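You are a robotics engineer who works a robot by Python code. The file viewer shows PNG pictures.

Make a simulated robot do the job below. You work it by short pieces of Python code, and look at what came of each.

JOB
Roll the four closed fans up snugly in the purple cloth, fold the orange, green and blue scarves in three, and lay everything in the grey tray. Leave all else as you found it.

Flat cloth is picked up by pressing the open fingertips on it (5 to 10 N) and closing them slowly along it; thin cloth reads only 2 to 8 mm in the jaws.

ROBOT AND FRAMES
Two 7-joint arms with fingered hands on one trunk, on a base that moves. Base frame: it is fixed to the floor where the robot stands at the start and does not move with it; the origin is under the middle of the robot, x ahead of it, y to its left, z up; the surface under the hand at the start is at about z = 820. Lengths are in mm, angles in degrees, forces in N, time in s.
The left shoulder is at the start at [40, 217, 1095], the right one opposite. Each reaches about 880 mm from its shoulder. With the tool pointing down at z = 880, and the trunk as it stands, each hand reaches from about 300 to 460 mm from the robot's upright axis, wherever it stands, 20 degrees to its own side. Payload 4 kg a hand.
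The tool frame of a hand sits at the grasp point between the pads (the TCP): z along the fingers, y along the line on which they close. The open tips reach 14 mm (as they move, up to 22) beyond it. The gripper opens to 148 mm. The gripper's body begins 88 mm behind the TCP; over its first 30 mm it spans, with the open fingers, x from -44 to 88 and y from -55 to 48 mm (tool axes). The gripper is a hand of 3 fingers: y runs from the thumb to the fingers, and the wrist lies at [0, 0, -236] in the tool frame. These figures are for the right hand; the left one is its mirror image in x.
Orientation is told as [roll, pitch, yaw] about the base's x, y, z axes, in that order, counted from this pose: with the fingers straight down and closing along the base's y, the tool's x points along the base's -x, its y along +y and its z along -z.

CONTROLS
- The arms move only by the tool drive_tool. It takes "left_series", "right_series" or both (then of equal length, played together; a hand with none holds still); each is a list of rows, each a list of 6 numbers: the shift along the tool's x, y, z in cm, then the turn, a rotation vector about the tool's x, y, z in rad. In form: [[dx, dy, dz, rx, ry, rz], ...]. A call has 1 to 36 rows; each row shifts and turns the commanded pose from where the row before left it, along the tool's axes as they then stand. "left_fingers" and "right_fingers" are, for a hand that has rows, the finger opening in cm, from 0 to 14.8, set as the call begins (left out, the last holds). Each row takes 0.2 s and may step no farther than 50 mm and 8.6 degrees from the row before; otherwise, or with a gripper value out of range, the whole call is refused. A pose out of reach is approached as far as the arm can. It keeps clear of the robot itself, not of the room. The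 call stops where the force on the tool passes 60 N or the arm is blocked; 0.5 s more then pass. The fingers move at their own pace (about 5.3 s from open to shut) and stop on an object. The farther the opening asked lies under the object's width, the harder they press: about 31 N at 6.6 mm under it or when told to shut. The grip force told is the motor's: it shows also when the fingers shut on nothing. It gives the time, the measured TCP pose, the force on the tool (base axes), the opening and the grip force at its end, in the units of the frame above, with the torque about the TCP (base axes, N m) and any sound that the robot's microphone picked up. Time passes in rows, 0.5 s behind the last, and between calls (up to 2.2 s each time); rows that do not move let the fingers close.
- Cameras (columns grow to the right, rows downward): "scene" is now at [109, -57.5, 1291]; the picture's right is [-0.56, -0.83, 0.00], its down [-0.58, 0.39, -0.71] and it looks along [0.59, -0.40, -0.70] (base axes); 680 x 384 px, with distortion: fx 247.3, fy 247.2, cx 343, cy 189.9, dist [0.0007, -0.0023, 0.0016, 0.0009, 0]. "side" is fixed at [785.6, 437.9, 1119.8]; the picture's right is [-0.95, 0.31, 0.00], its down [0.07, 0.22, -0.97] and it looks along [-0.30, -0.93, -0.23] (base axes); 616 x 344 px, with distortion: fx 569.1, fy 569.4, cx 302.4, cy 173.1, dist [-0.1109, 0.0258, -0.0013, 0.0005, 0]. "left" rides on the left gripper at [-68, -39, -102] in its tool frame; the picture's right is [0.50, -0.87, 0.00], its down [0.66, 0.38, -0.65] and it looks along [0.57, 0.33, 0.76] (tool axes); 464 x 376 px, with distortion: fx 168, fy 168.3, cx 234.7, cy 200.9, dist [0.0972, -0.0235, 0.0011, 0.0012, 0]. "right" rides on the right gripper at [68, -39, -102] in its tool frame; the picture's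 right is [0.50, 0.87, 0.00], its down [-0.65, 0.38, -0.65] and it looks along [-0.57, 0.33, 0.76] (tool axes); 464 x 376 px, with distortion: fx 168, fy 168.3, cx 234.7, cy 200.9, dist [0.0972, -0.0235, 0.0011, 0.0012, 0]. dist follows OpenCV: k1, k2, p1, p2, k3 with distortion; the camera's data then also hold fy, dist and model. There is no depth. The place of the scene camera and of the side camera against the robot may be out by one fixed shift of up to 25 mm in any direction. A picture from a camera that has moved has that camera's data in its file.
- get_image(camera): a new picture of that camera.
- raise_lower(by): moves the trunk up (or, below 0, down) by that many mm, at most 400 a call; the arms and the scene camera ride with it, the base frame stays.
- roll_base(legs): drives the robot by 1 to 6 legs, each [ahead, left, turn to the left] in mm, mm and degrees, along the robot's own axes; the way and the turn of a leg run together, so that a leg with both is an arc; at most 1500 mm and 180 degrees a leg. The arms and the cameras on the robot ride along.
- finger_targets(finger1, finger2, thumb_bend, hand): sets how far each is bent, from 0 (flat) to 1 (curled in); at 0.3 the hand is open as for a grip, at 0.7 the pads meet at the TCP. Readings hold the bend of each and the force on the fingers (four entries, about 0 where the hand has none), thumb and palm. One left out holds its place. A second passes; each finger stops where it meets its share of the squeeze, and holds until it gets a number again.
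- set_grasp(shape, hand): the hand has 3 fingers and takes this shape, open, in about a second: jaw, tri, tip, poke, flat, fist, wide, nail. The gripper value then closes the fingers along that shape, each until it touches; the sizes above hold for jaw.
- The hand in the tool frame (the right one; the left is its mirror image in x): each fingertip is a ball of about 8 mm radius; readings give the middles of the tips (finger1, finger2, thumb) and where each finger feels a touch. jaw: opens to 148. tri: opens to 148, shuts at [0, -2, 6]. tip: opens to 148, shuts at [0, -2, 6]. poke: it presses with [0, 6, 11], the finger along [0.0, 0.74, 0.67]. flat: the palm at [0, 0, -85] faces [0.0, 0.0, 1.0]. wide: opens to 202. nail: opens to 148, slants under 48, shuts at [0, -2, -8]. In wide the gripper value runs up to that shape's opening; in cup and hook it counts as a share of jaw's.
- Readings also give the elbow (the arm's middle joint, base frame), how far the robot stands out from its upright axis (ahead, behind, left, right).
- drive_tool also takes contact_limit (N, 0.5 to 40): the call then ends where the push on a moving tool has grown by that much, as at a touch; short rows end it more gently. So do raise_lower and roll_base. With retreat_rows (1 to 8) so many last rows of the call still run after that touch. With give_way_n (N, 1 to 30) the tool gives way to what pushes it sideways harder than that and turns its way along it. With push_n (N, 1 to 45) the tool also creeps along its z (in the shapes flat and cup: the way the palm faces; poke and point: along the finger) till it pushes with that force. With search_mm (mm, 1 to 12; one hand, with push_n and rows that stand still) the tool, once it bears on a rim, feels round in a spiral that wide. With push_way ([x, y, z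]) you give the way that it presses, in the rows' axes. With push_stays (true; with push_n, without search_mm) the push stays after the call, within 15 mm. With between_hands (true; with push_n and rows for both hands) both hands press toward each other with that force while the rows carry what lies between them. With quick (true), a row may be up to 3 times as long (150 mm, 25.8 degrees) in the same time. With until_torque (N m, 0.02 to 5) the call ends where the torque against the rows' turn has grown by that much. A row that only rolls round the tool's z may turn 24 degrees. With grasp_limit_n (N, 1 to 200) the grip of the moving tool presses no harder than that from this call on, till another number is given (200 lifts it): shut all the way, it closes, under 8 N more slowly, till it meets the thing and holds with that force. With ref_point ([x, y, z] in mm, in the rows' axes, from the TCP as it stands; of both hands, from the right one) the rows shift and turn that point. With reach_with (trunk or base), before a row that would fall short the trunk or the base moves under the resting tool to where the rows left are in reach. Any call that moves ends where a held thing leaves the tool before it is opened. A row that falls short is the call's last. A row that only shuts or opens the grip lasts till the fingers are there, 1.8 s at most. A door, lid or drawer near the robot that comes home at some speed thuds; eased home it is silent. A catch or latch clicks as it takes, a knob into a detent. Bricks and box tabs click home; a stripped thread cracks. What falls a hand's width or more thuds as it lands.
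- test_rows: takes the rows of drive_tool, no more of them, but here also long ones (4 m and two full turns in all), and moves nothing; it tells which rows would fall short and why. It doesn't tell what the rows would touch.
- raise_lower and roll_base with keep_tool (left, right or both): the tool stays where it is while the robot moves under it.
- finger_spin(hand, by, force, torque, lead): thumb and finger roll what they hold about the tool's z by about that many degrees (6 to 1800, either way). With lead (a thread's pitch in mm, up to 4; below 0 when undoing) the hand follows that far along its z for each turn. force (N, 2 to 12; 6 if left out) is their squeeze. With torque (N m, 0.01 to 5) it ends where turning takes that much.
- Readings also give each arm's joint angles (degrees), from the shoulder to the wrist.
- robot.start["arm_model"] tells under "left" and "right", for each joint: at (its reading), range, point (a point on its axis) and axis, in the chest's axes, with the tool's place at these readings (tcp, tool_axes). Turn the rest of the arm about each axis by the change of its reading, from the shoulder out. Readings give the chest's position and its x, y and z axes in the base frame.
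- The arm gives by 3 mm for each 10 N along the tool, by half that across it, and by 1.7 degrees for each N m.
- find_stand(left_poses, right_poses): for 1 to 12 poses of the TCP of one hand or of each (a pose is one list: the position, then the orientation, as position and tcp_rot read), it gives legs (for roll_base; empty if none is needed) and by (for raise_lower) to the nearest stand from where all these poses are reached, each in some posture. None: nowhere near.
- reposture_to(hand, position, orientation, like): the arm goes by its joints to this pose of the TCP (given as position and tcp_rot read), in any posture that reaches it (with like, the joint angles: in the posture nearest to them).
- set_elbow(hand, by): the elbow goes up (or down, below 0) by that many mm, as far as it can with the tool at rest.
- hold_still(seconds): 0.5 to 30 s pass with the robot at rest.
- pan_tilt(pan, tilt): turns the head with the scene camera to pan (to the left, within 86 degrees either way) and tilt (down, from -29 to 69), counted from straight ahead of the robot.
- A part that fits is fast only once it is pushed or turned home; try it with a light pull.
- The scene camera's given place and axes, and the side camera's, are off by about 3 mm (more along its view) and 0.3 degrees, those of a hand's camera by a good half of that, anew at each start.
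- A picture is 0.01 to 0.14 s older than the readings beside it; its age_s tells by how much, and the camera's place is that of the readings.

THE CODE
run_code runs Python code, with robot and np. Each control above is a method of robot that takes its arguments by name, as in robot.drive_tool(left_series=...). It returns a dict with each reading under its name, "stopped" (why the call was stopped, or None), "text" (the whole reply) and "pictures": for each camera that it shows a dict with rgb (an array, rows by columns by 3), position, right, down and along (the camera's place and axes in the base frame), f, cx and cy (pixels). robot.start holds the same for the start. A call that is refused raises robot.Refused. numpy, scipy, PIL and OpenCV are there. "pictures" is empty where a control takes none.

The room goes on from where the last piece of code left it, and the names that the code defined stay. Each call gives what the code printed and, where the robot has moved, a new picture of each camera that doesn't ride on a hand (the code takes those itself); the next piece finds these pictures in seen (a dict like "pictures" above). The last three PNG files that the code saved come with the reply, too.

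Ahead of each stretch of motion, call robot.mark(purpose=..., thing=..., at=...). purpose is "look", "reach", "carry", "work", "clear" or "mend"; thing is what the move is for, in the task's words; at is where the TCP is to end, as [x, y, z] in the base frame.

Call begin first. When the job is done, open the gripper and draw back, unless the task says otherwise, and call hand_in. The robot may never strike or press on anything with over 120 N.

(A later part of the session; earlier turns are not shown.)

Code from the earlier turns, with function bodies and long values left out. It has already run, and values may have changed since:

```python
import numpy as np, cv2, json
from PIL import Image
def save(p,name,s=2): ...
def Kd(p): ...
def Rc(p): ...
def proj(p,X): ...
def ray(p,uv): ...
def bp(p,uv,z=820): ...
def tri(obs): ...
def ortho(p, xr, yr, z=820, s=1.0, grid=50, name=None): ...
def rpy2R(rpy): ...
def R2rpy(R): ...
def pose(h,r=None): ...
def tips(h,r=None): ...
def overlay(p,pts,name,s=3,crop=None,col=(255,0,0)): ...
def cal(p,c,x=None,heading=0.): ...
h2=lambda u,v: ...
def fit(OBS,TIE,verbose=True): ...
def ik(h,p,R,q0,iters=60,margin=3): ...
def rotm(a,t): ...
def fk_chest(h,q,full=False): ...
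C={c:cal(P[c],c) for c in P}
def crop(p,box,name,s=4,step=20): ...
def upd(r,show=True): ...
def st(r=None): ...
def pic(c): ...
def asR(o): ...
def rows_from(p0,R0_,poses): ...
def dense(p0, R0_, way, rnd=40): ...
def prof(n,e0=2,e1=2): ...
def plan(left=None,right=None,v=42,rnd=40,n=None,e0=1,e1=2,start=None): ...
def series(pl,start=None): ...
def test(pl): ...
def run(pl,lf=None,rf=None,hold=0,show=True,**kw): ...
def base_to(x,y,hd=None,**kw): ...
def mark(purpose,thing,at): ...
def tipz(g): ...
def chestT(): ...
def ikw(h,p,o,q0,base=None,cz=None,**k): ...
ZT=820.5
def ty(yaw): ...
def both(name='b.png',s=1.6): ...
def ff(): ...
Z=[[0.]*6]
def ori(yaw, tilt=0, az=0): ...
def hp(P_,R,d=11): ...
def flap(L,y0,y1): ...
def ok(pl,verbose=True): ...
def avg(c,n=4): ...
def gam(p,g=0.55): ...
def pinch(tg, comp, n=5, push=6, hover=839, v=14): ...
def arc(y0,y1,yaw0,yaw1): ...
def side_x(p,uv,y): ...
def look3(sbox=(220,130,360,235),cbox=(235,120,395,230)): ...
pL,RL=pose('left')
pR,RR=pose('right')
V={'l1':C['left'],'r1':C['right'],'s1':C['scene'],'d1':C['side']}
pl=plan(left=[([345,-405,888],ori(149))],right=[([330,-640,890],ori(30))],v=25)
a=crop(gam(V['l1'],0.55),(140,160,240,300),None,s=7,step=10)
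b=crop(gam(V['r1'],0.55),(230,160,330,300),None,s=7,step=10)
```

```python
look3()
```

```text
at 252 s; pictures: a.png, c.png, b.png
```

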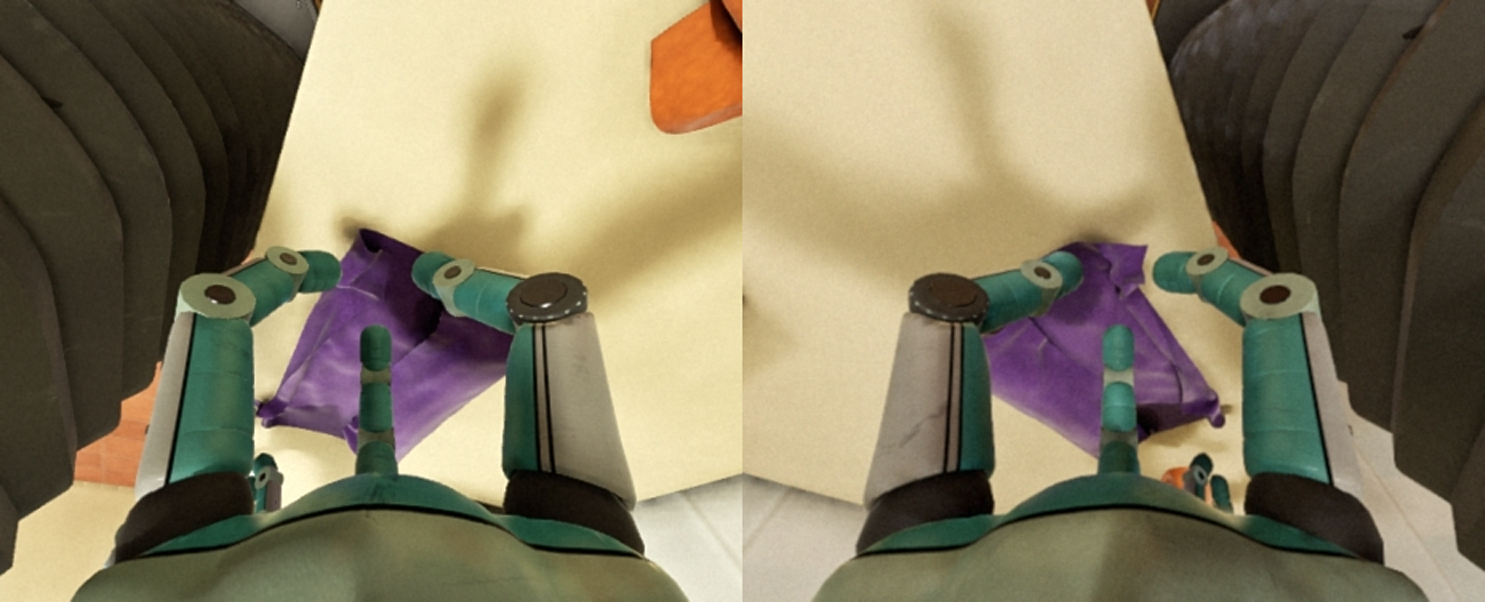

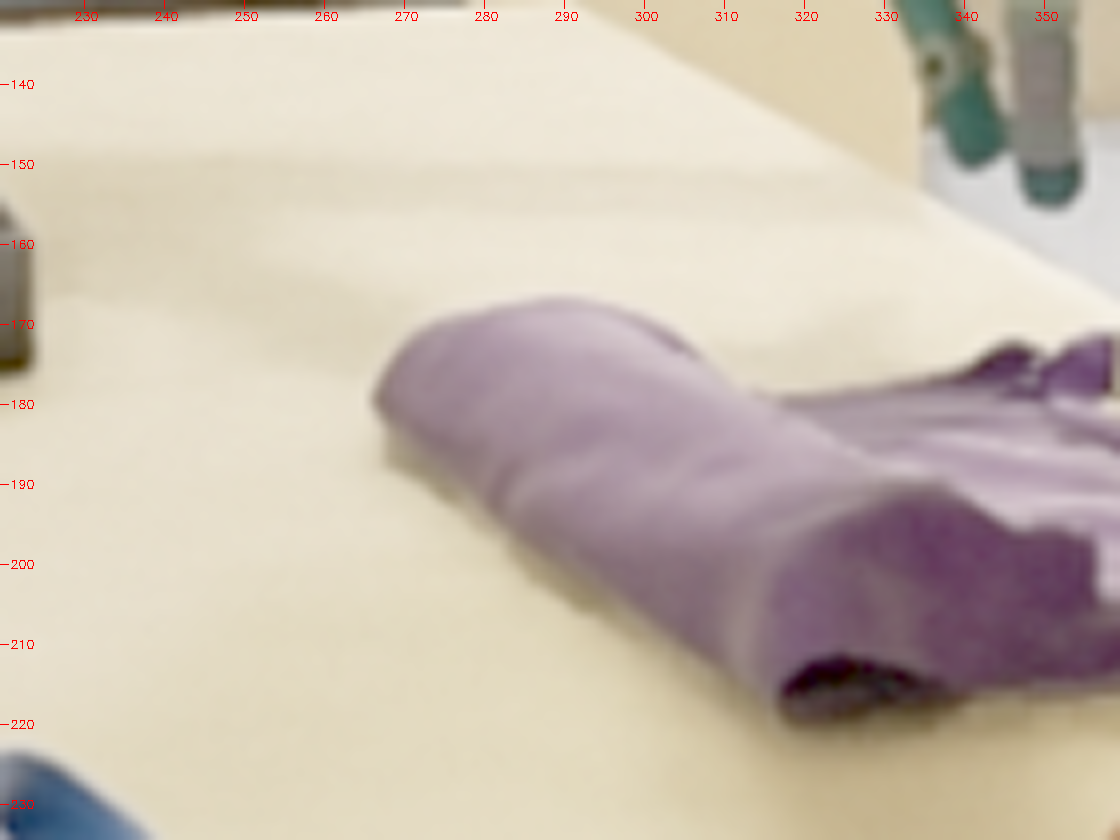

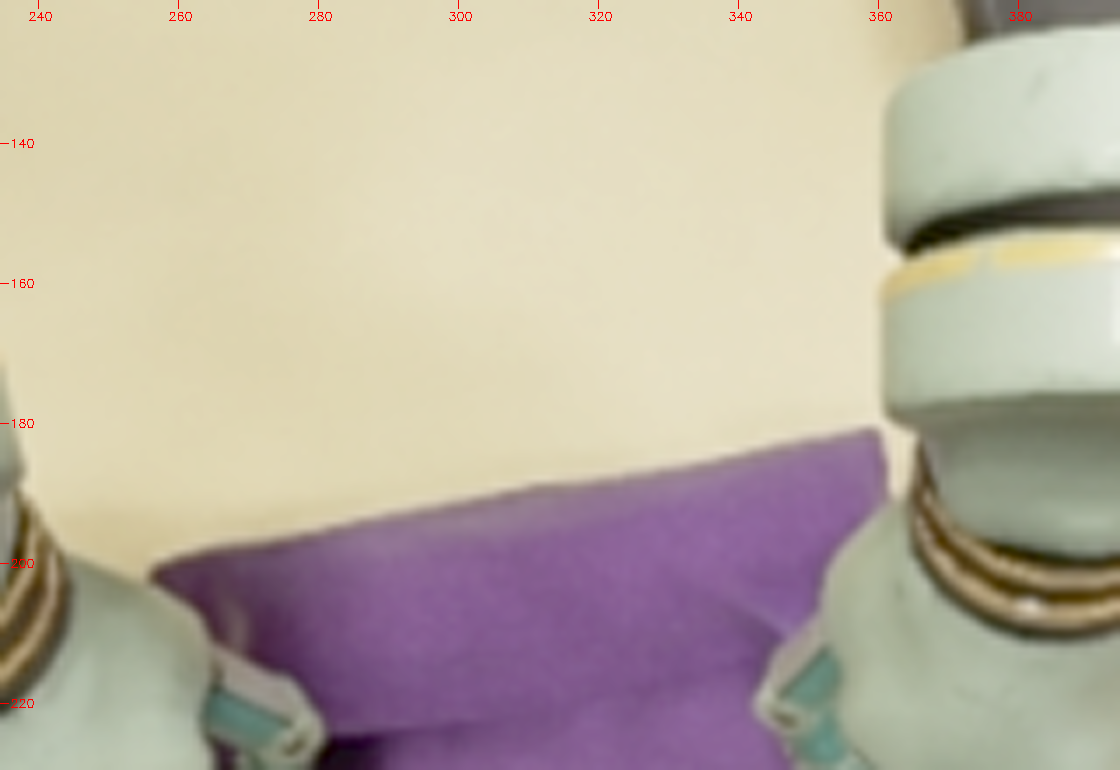

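```python
l=avg('left',4); r=avg('right',4); d=avg('side',4)
crop(gam(l,0.55),(150,125,330,300),'a.png',s=6,step=10)
crop(gam(r,0.55),(140,125,320,300),'b.png',s=6,step=10)
crop(gam(d,0.45),(290,130,430,235),'c.png',s=8,step=10)
print(tri([(V['r2'],(252.5,153)),(V['d1'],(359,171.5))]))
print(tri([(V['l2'],(236,187)),(V['l1'],(192,197)),(V['r1'],(287,261)),(V['r2'],(274.5,258.5)),(V['d1'],(378.5,203))]))
print(tri([(V['l2'],(213,178)),(V['d1'],(394,196))]))
```

```text
(array([ 314.9454473 , -634.14541743,  835.35587207]), [1.4, 1.4])
(array([ 366.27828282, -436.100924  ,  830.45775885]), [2.6, 1.8, 1.5, 3.3, 4.4])
(array([ 334.74091661, -436.04303229,  835.9104149 ]), [0.4, 0.4])
at 252 s; pictures: a.png, b.png, c.png
```

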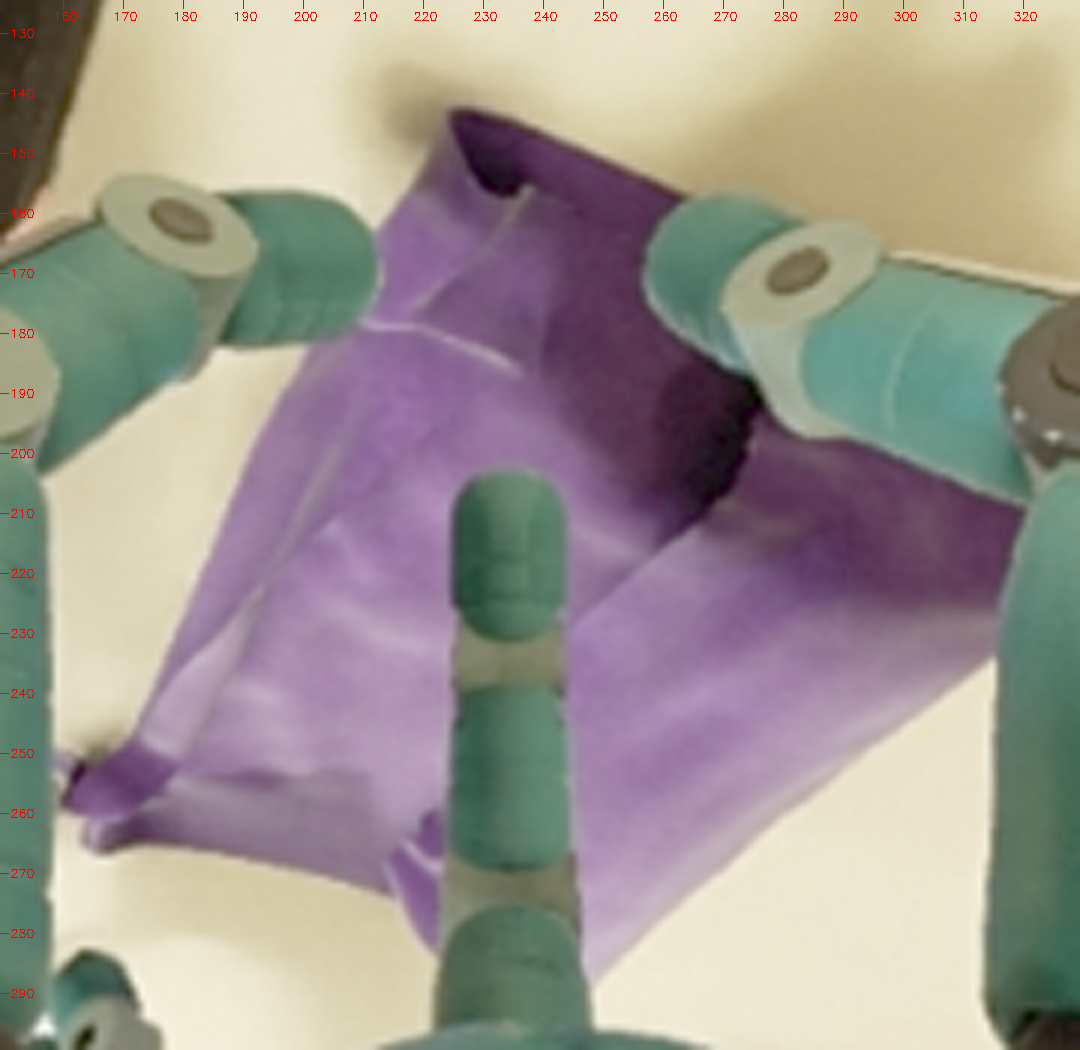

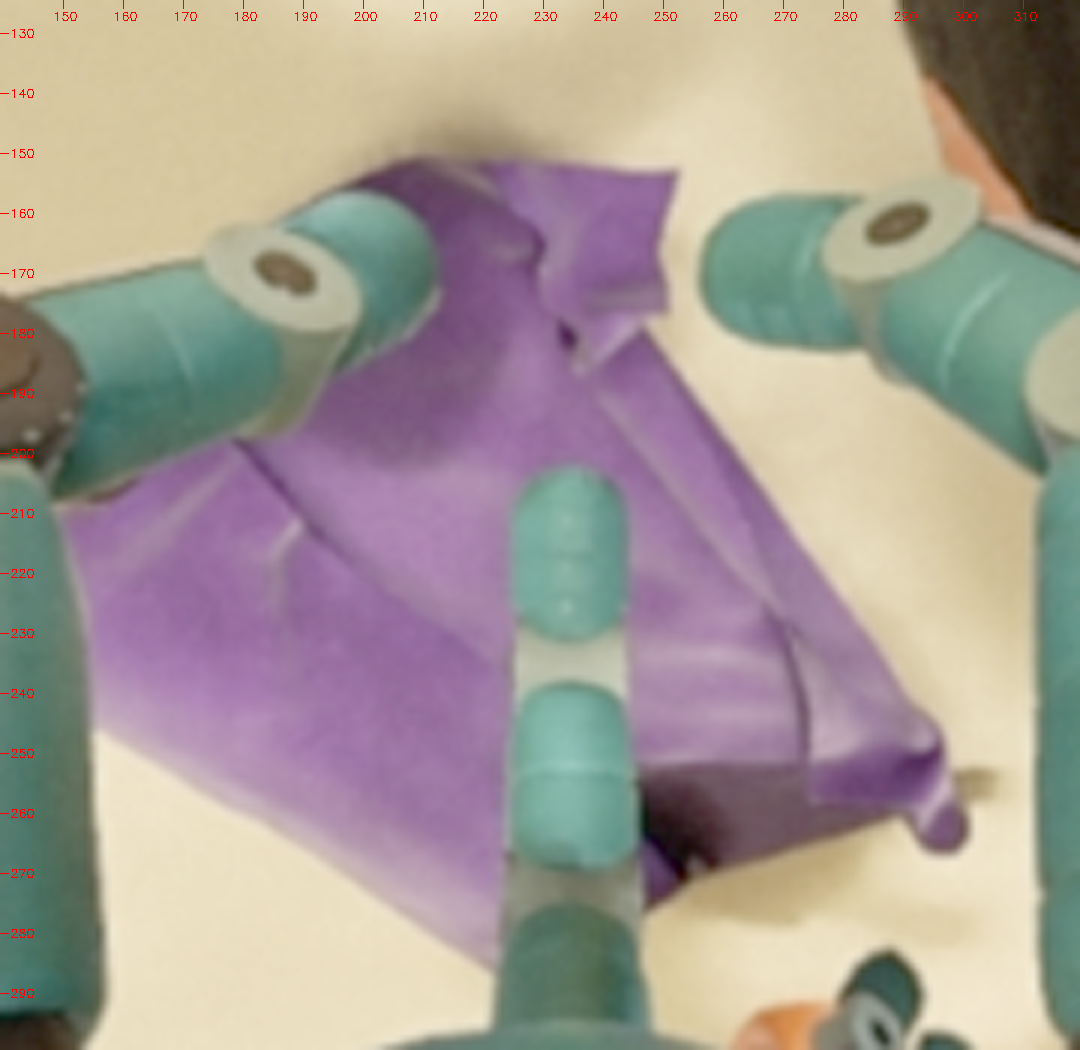

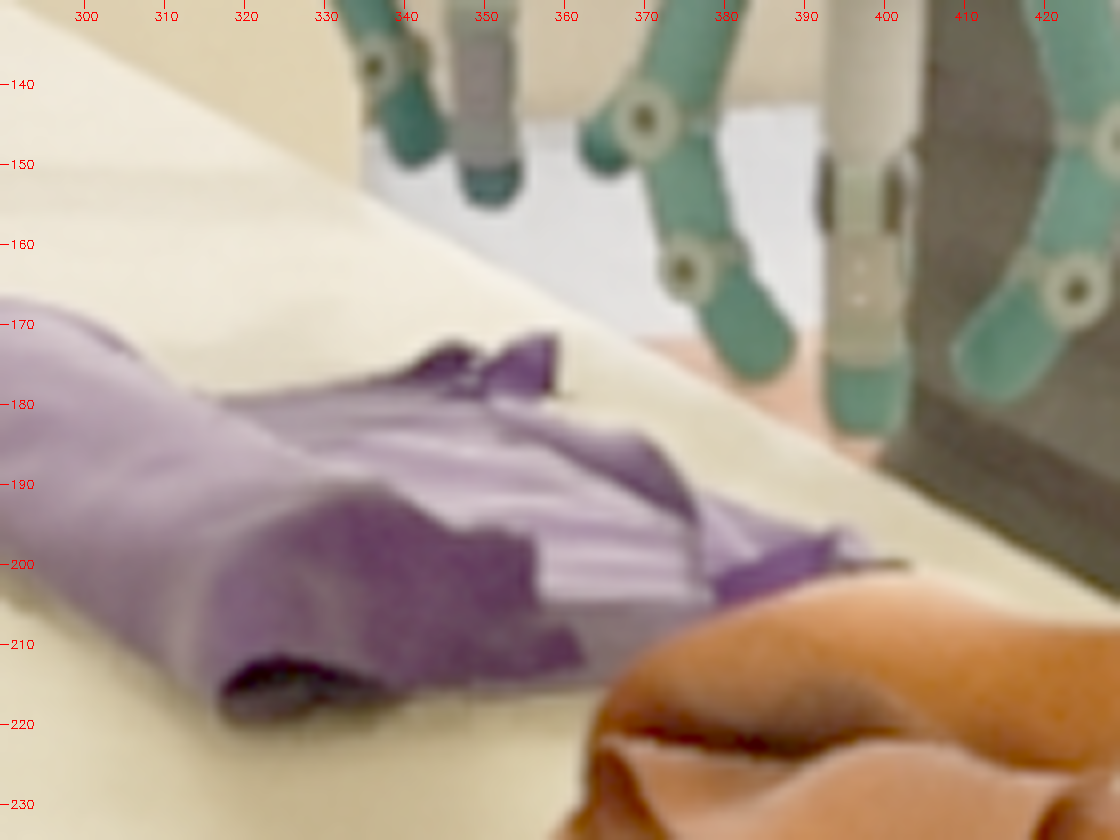

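```python
a=ortho(gam(l,0.55),(290,450),(-500,-350),z=828,s=5,grid=20)
b=ortho(gam(r,0.55),(290,450),(-700,-550),z=828,s=5,grid=20)
Image.fromarray(np.hstack([a,b])).save('a.png')
print(tips('left'),tips('right'))
```

```text
[[ 317.21102048 -404.40629429  881.54536329]
 [ 357.99525118 -429.14362447  881.26072005]
 [ 359.65369261 -380.56510671  882.29859479]] [[ 302.94020226 -639.6830227   884.9410242 ]
 [ 344.50163666 -615.66878396  885.05724814]
 [ 344.11264549 -664.34114013  885.20018306]]
at 252 s; pictures: a.png
```

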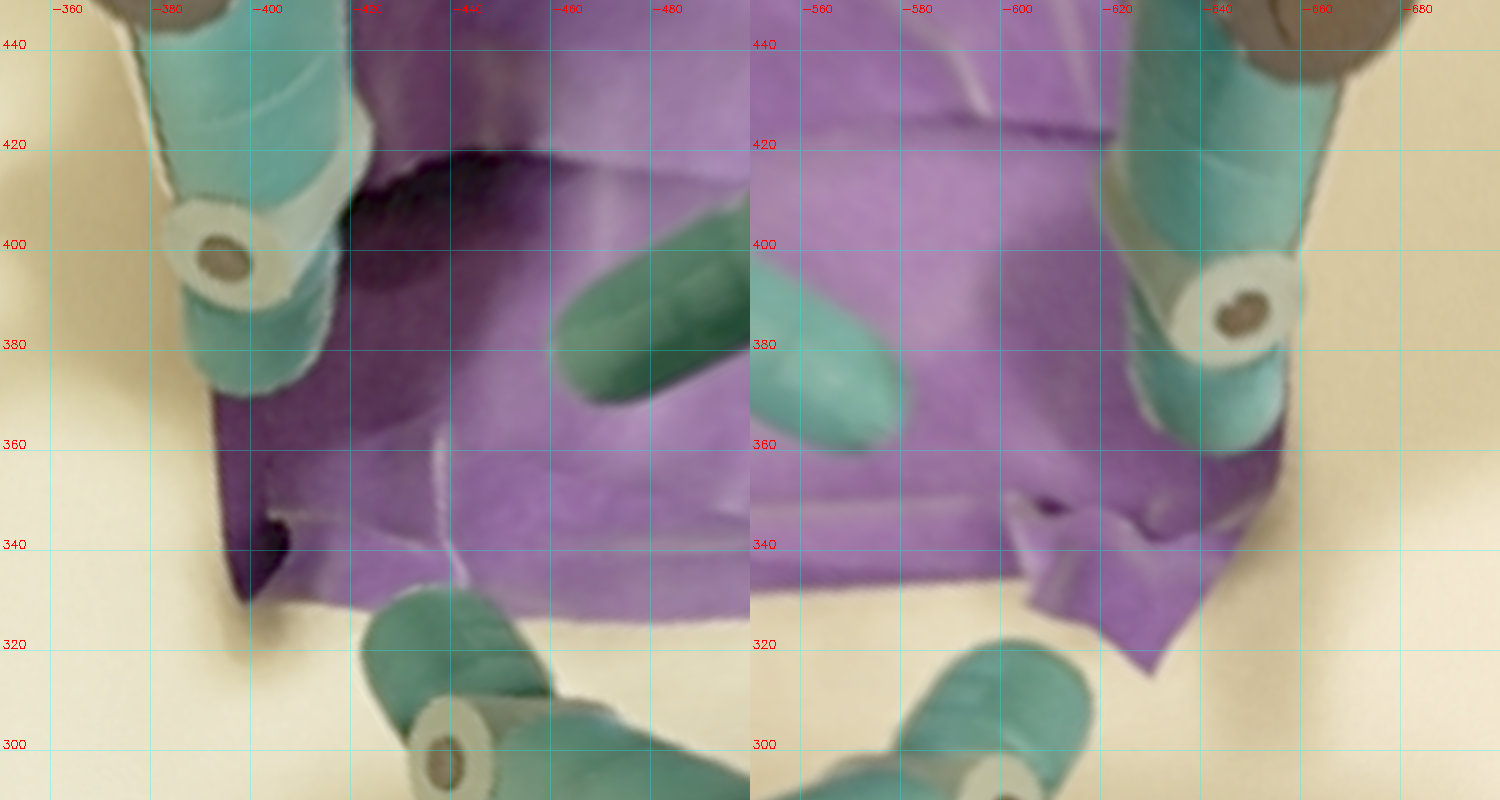

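```python
R89=ori(89)
mark('reach','purple cloth',[352,-436,839.5])
pl=plan(left=[([352,-436,858],R89),([352,-436,839.5],R89)],right=[([328,-628,858],R89),([328,-628,839.5],R89)],v=42,rnd=12,e1=3)
if ok(pl):
    run(pl,lf=32,rf=32)
    look3(sbox=(290,130,430,235))
```

```text
t 254.1 stopped: None base [20.8, -531.6, -1.2] chest [25.4, -532.2, 1179.5]
  left [351.6, -436.5, 839.1] [-0.1, 0.0, 89.0] F [0.2, 0.1, 1.1] gap 33.1 g 0.0 q [97, 24, -123, 133, -128, 75, 90]
  right [327.8, -627.9, 839.6] [0.2, 0.2, 88.9] F [0.6, -0.2, 0.3] gap 31.7 g 0.1 q [94, 22, -119, 135, -131, 81, 92]
   err left [-0.4 -0.5 -0.4] 0.1 rows 10
   err right [-0.2  0.1  0.1] 0.3 rows 10
at 254 s; pictures: scene, side, a.png, c.png, b.png
```

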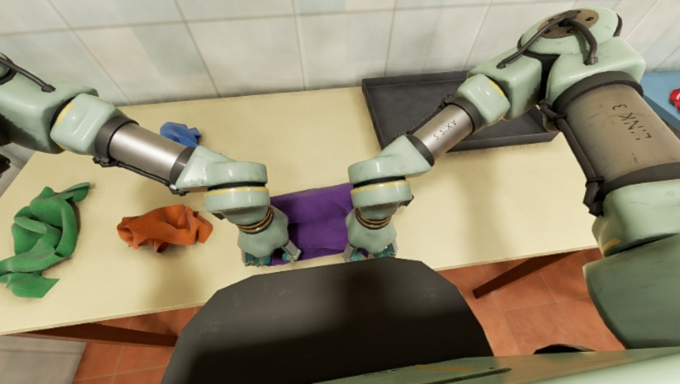

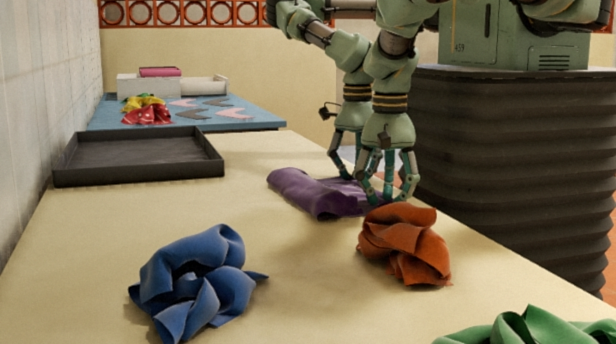

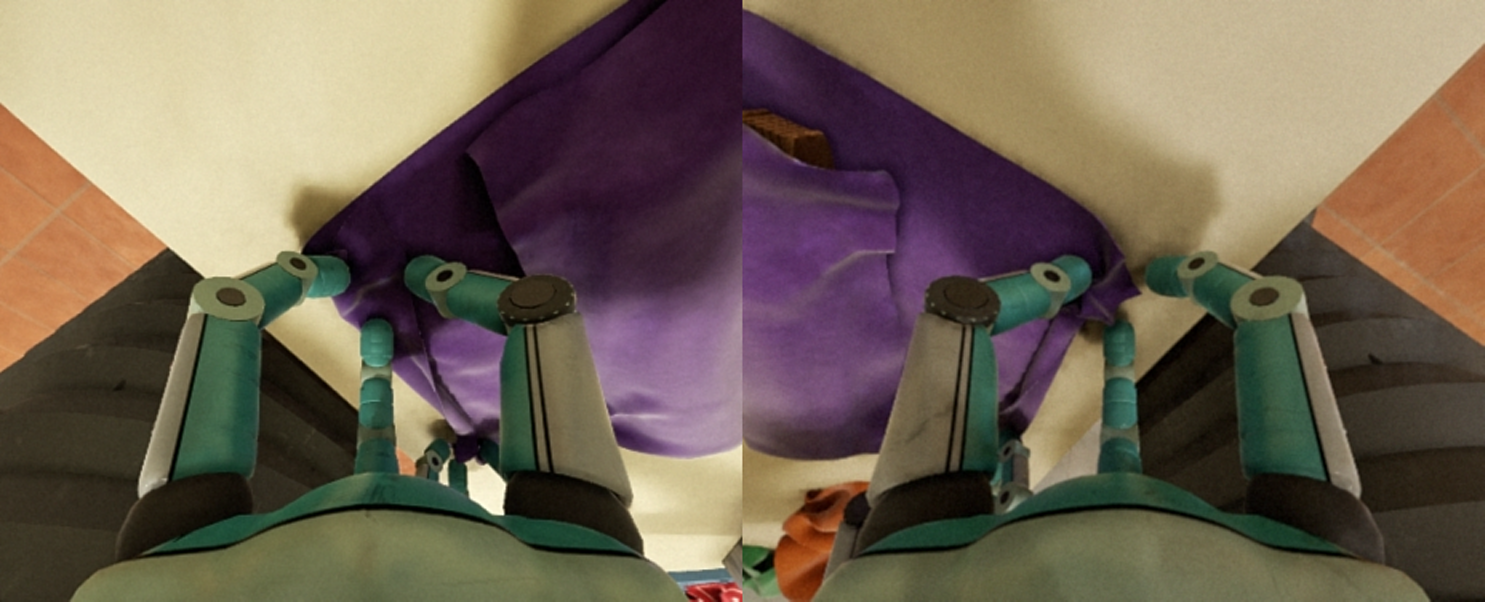

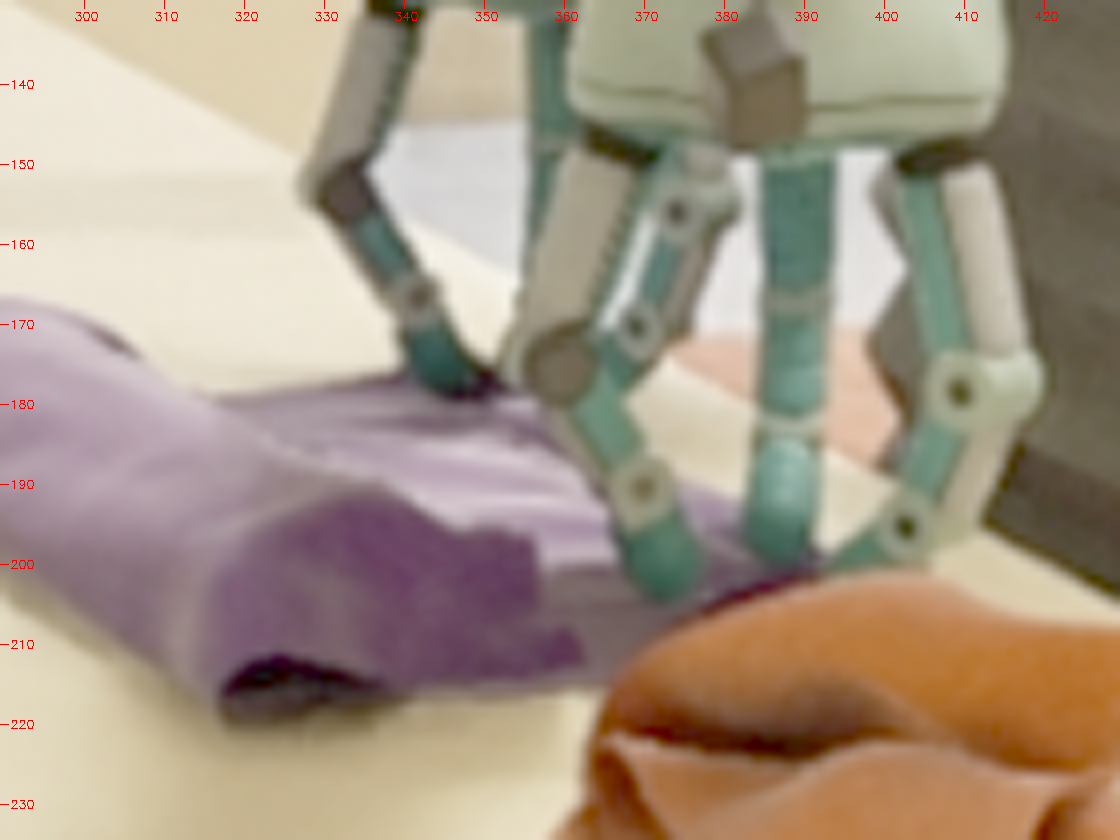

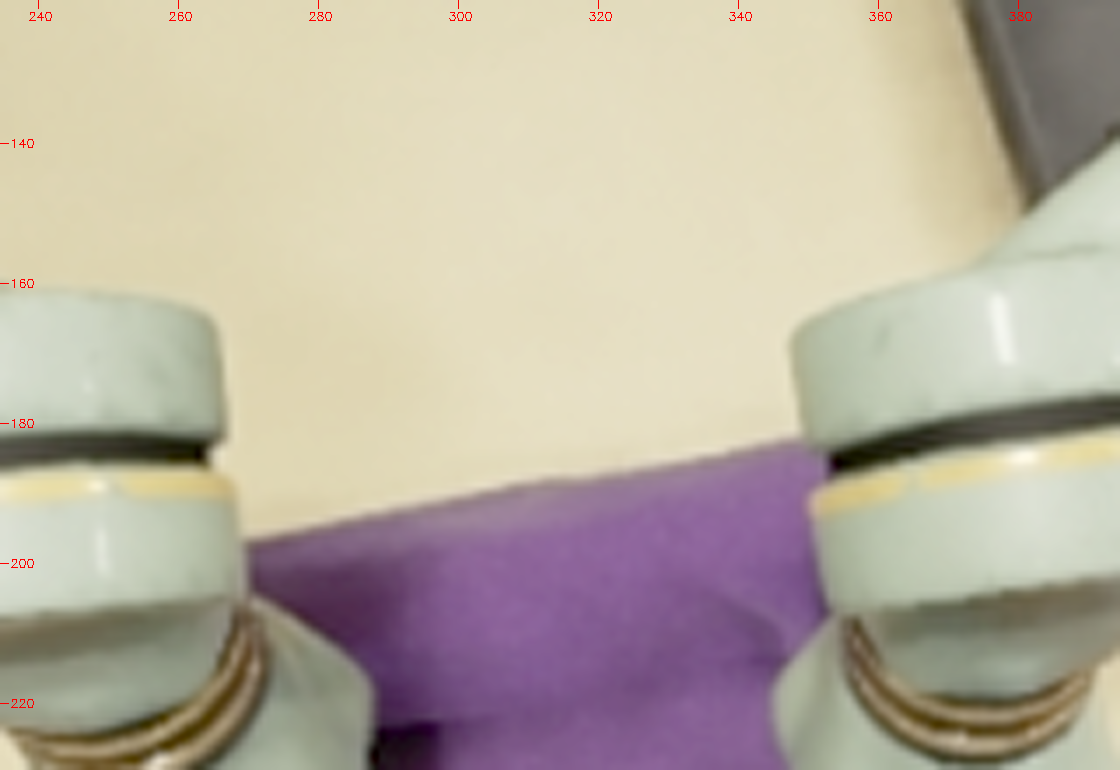

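```python
upd(robot.drive_tool(left_series=Z*6,right_series=Z*6,left_fingers=0,right_fingers=0,grasp_limit_n=30))
mark('work','purple cloth',[350,-430,885])
pl=plan(left=[([350,-430,885],R89)],right=[([345,-628,885],R89)],v=16)
if ok(pl):
    run(pl)
    look3(sbox=(290,130,430,235))
```

```text
t 258.3 stopped: None base [20.8, -531.6, -1.2] chest [25.4, -532.2, 1179.5]
  left [351.7, -436.2, 839.2] [-0.1, 0.0, 89.1] F [0.4, 0.5, 0.4] gap 0.0 g 30.1 q [97, 24, -123, 133, -128, 75, 90]
  right [327.7, -628.0, 839.6] [0.2, 0.2, 88.9] F [0.9, -0.5, 0.6] gap 0.0 g 29.9 q [94, 22, -119, 135, -131, 81, 92]
t 260.3 stopped: None base [20.8, -531.6, -1.2] chest [25.4, -532.3, 1182.4]
  left [350.0, -430.2, 884.8] [-0.1, 0.0, 89.1] F [0.3, 0.2, -0.4] gap 0.0 g 2.6 q [103, 26, -120, 136, -121, 76, 88]
  right [345.7, -627.6, 884.9] [-0.2, -0.2, 88.9] F [1.0, 0.1, -0.4] gap 0.0 g 29.9 q [99, 24, -115, 134, -123, 82, 86]
   err left [ 0.  -0.2 -0.2] 0.1 rows 5
   err right [ 0.7  0.4 -0.1] 0.3 rows 5
at 261 s; pictures: scene, side, a.png, c.png, b.png
```

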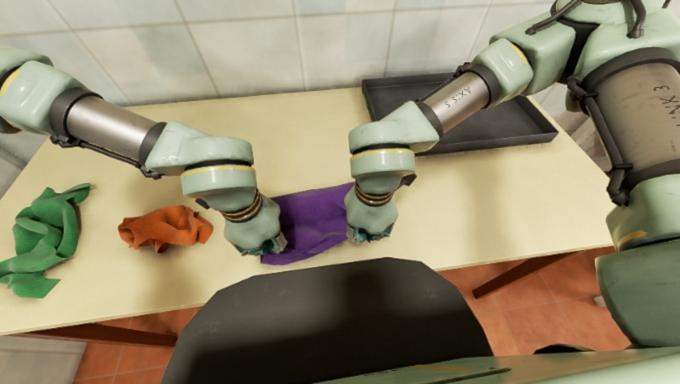

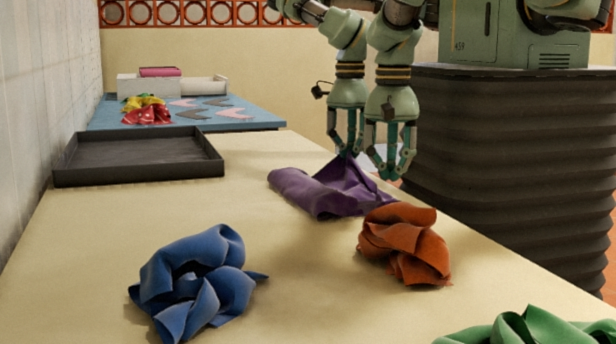

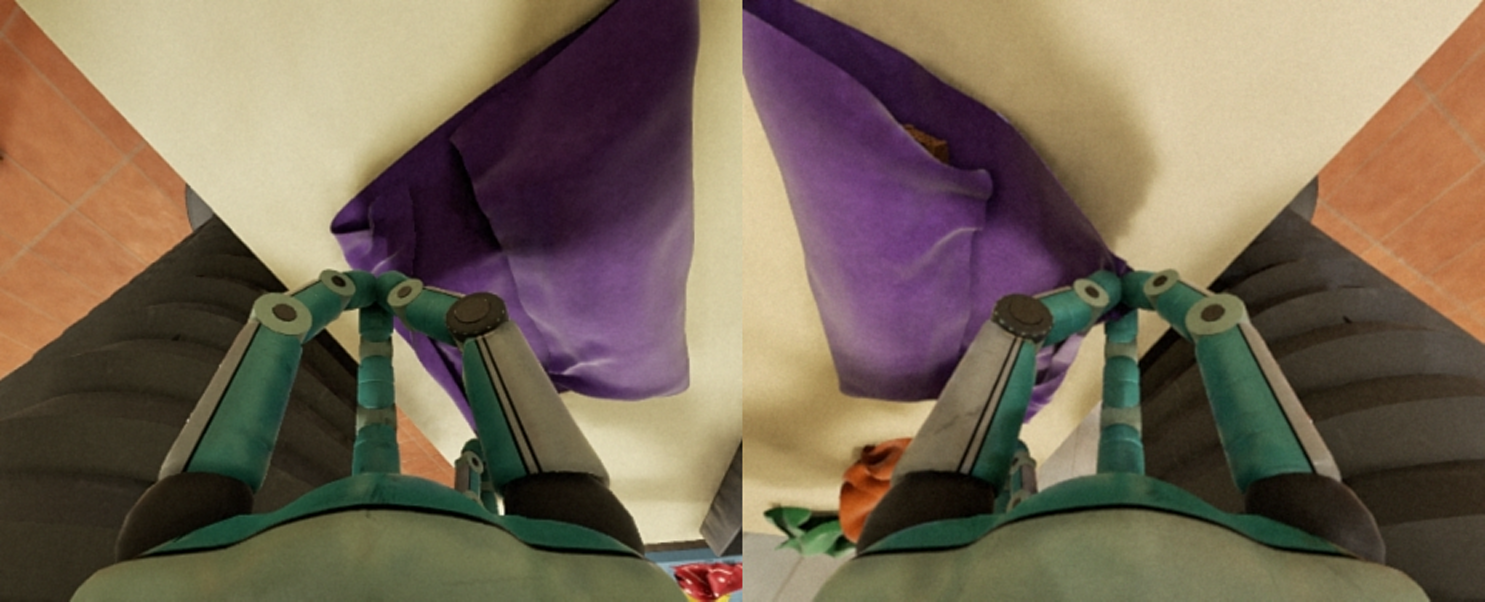

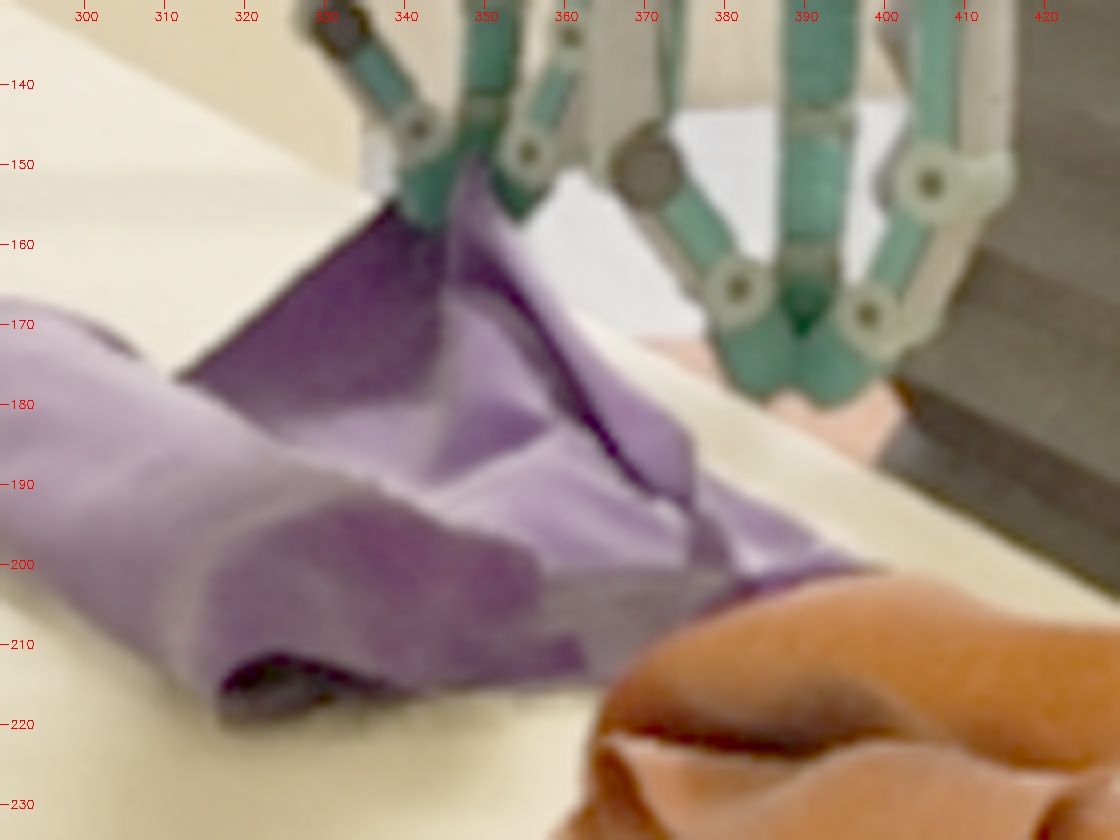

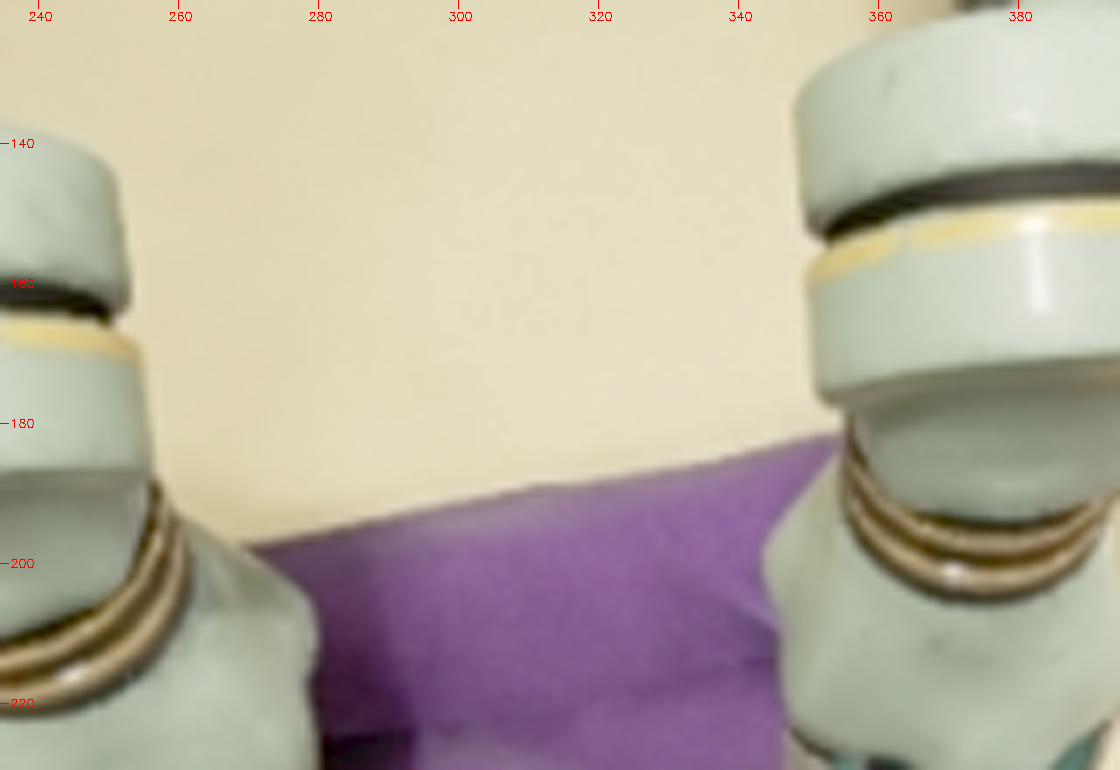

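```python
l=avg('left',6); r=avg('right',4); d=avg('side',4)
V['l3']=l;V['d3']=d;V['r3']=r
crop(gam(l,0.4),(190,70,330,270),'a.png',s=6,step=10)
a=ortho(gam(l,0.4),(300,450),(-520,-370),z=826,s=6,grid=20,name='b.png')
crop(gam(d,0.45),(330,160,410,220),'c.png',s=14,step=10)
```

```text
at 261 s; pictures: a.png, b.png, c.png
```

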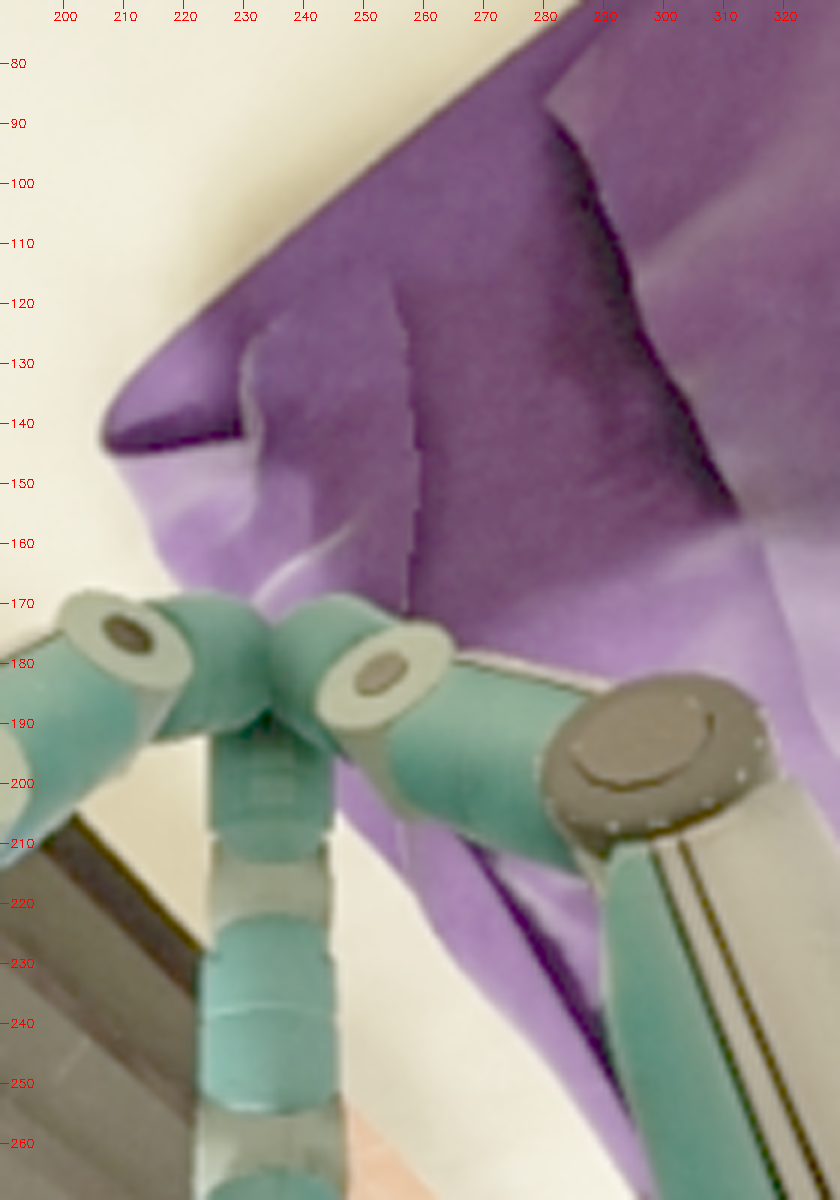

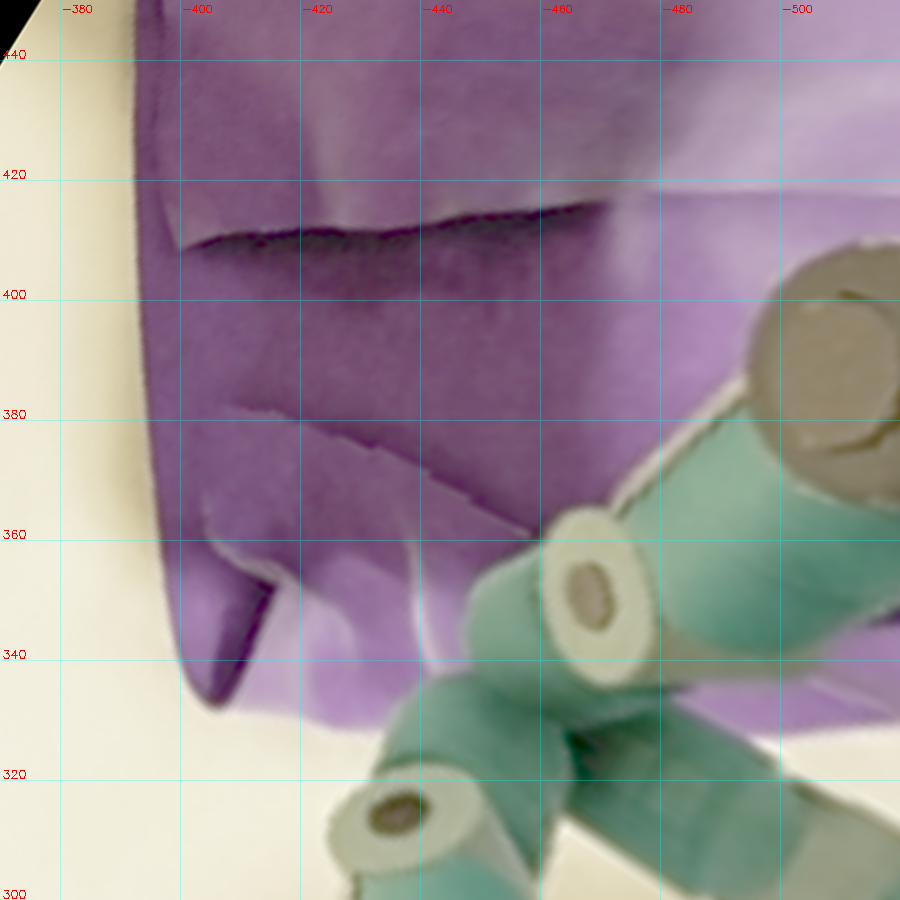

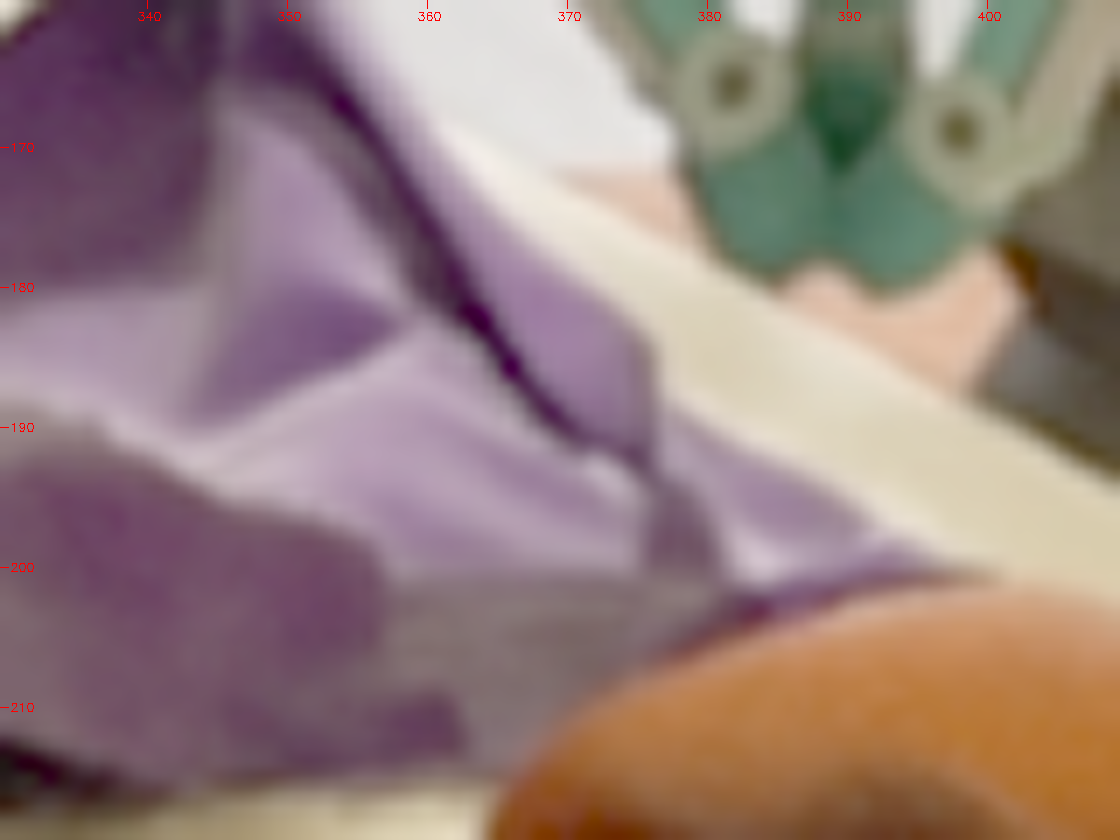

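```python
mark('work','purple cloth',[385,-642,928])
pl=plan(right=[([360,-635,908],R89),([385,-642,928],R89)],left=[([360,-440,885],R89)],v=16)
if ok(pl):
    run(pl,lf=36)
    l=avg('left',6); r=avg('right',4); d=avg('side',4)
    V['l4']=l;V['d4']=d;V['r4']=r
    crop(gam(l,0.45),(170,70,350,300),'a.png',s=5,step=10)
    crop(gam(r,0.45),(120,100,320,320),'b.png',s=5,step=10)
    crop(gam(d,0.45),(290,120,420,225),'c.png',s=9,step=10)
```

```text
t 263.0 stopped: None base [20.8, -531.6, -1.2] chest [25.5, -532.4, 1183.9]
  left [360.0, -440.2, 885.4] [-0.1, 0.0, 89.1] F [-0.2, 0.6, -0.3] gap 36.2 g 0.1 q [103, 25, -120, 133, -120, 76, 86]
  right [384.8, -642.0, 928.0] [-0.1, -0.2, 89.4] F [0.4, 0.3, -0.1] gap 0.0 g 29.5 q [106, 28, -113, 129, -113, 82, 74]
   err left [ 0.  -0.2  0.4] 0.1 rows 5
   err right [-0.2  0.   0. ] 0.5 rows 5
at 264 s; pictures: scene, side, a.png, b.png, c.png
```

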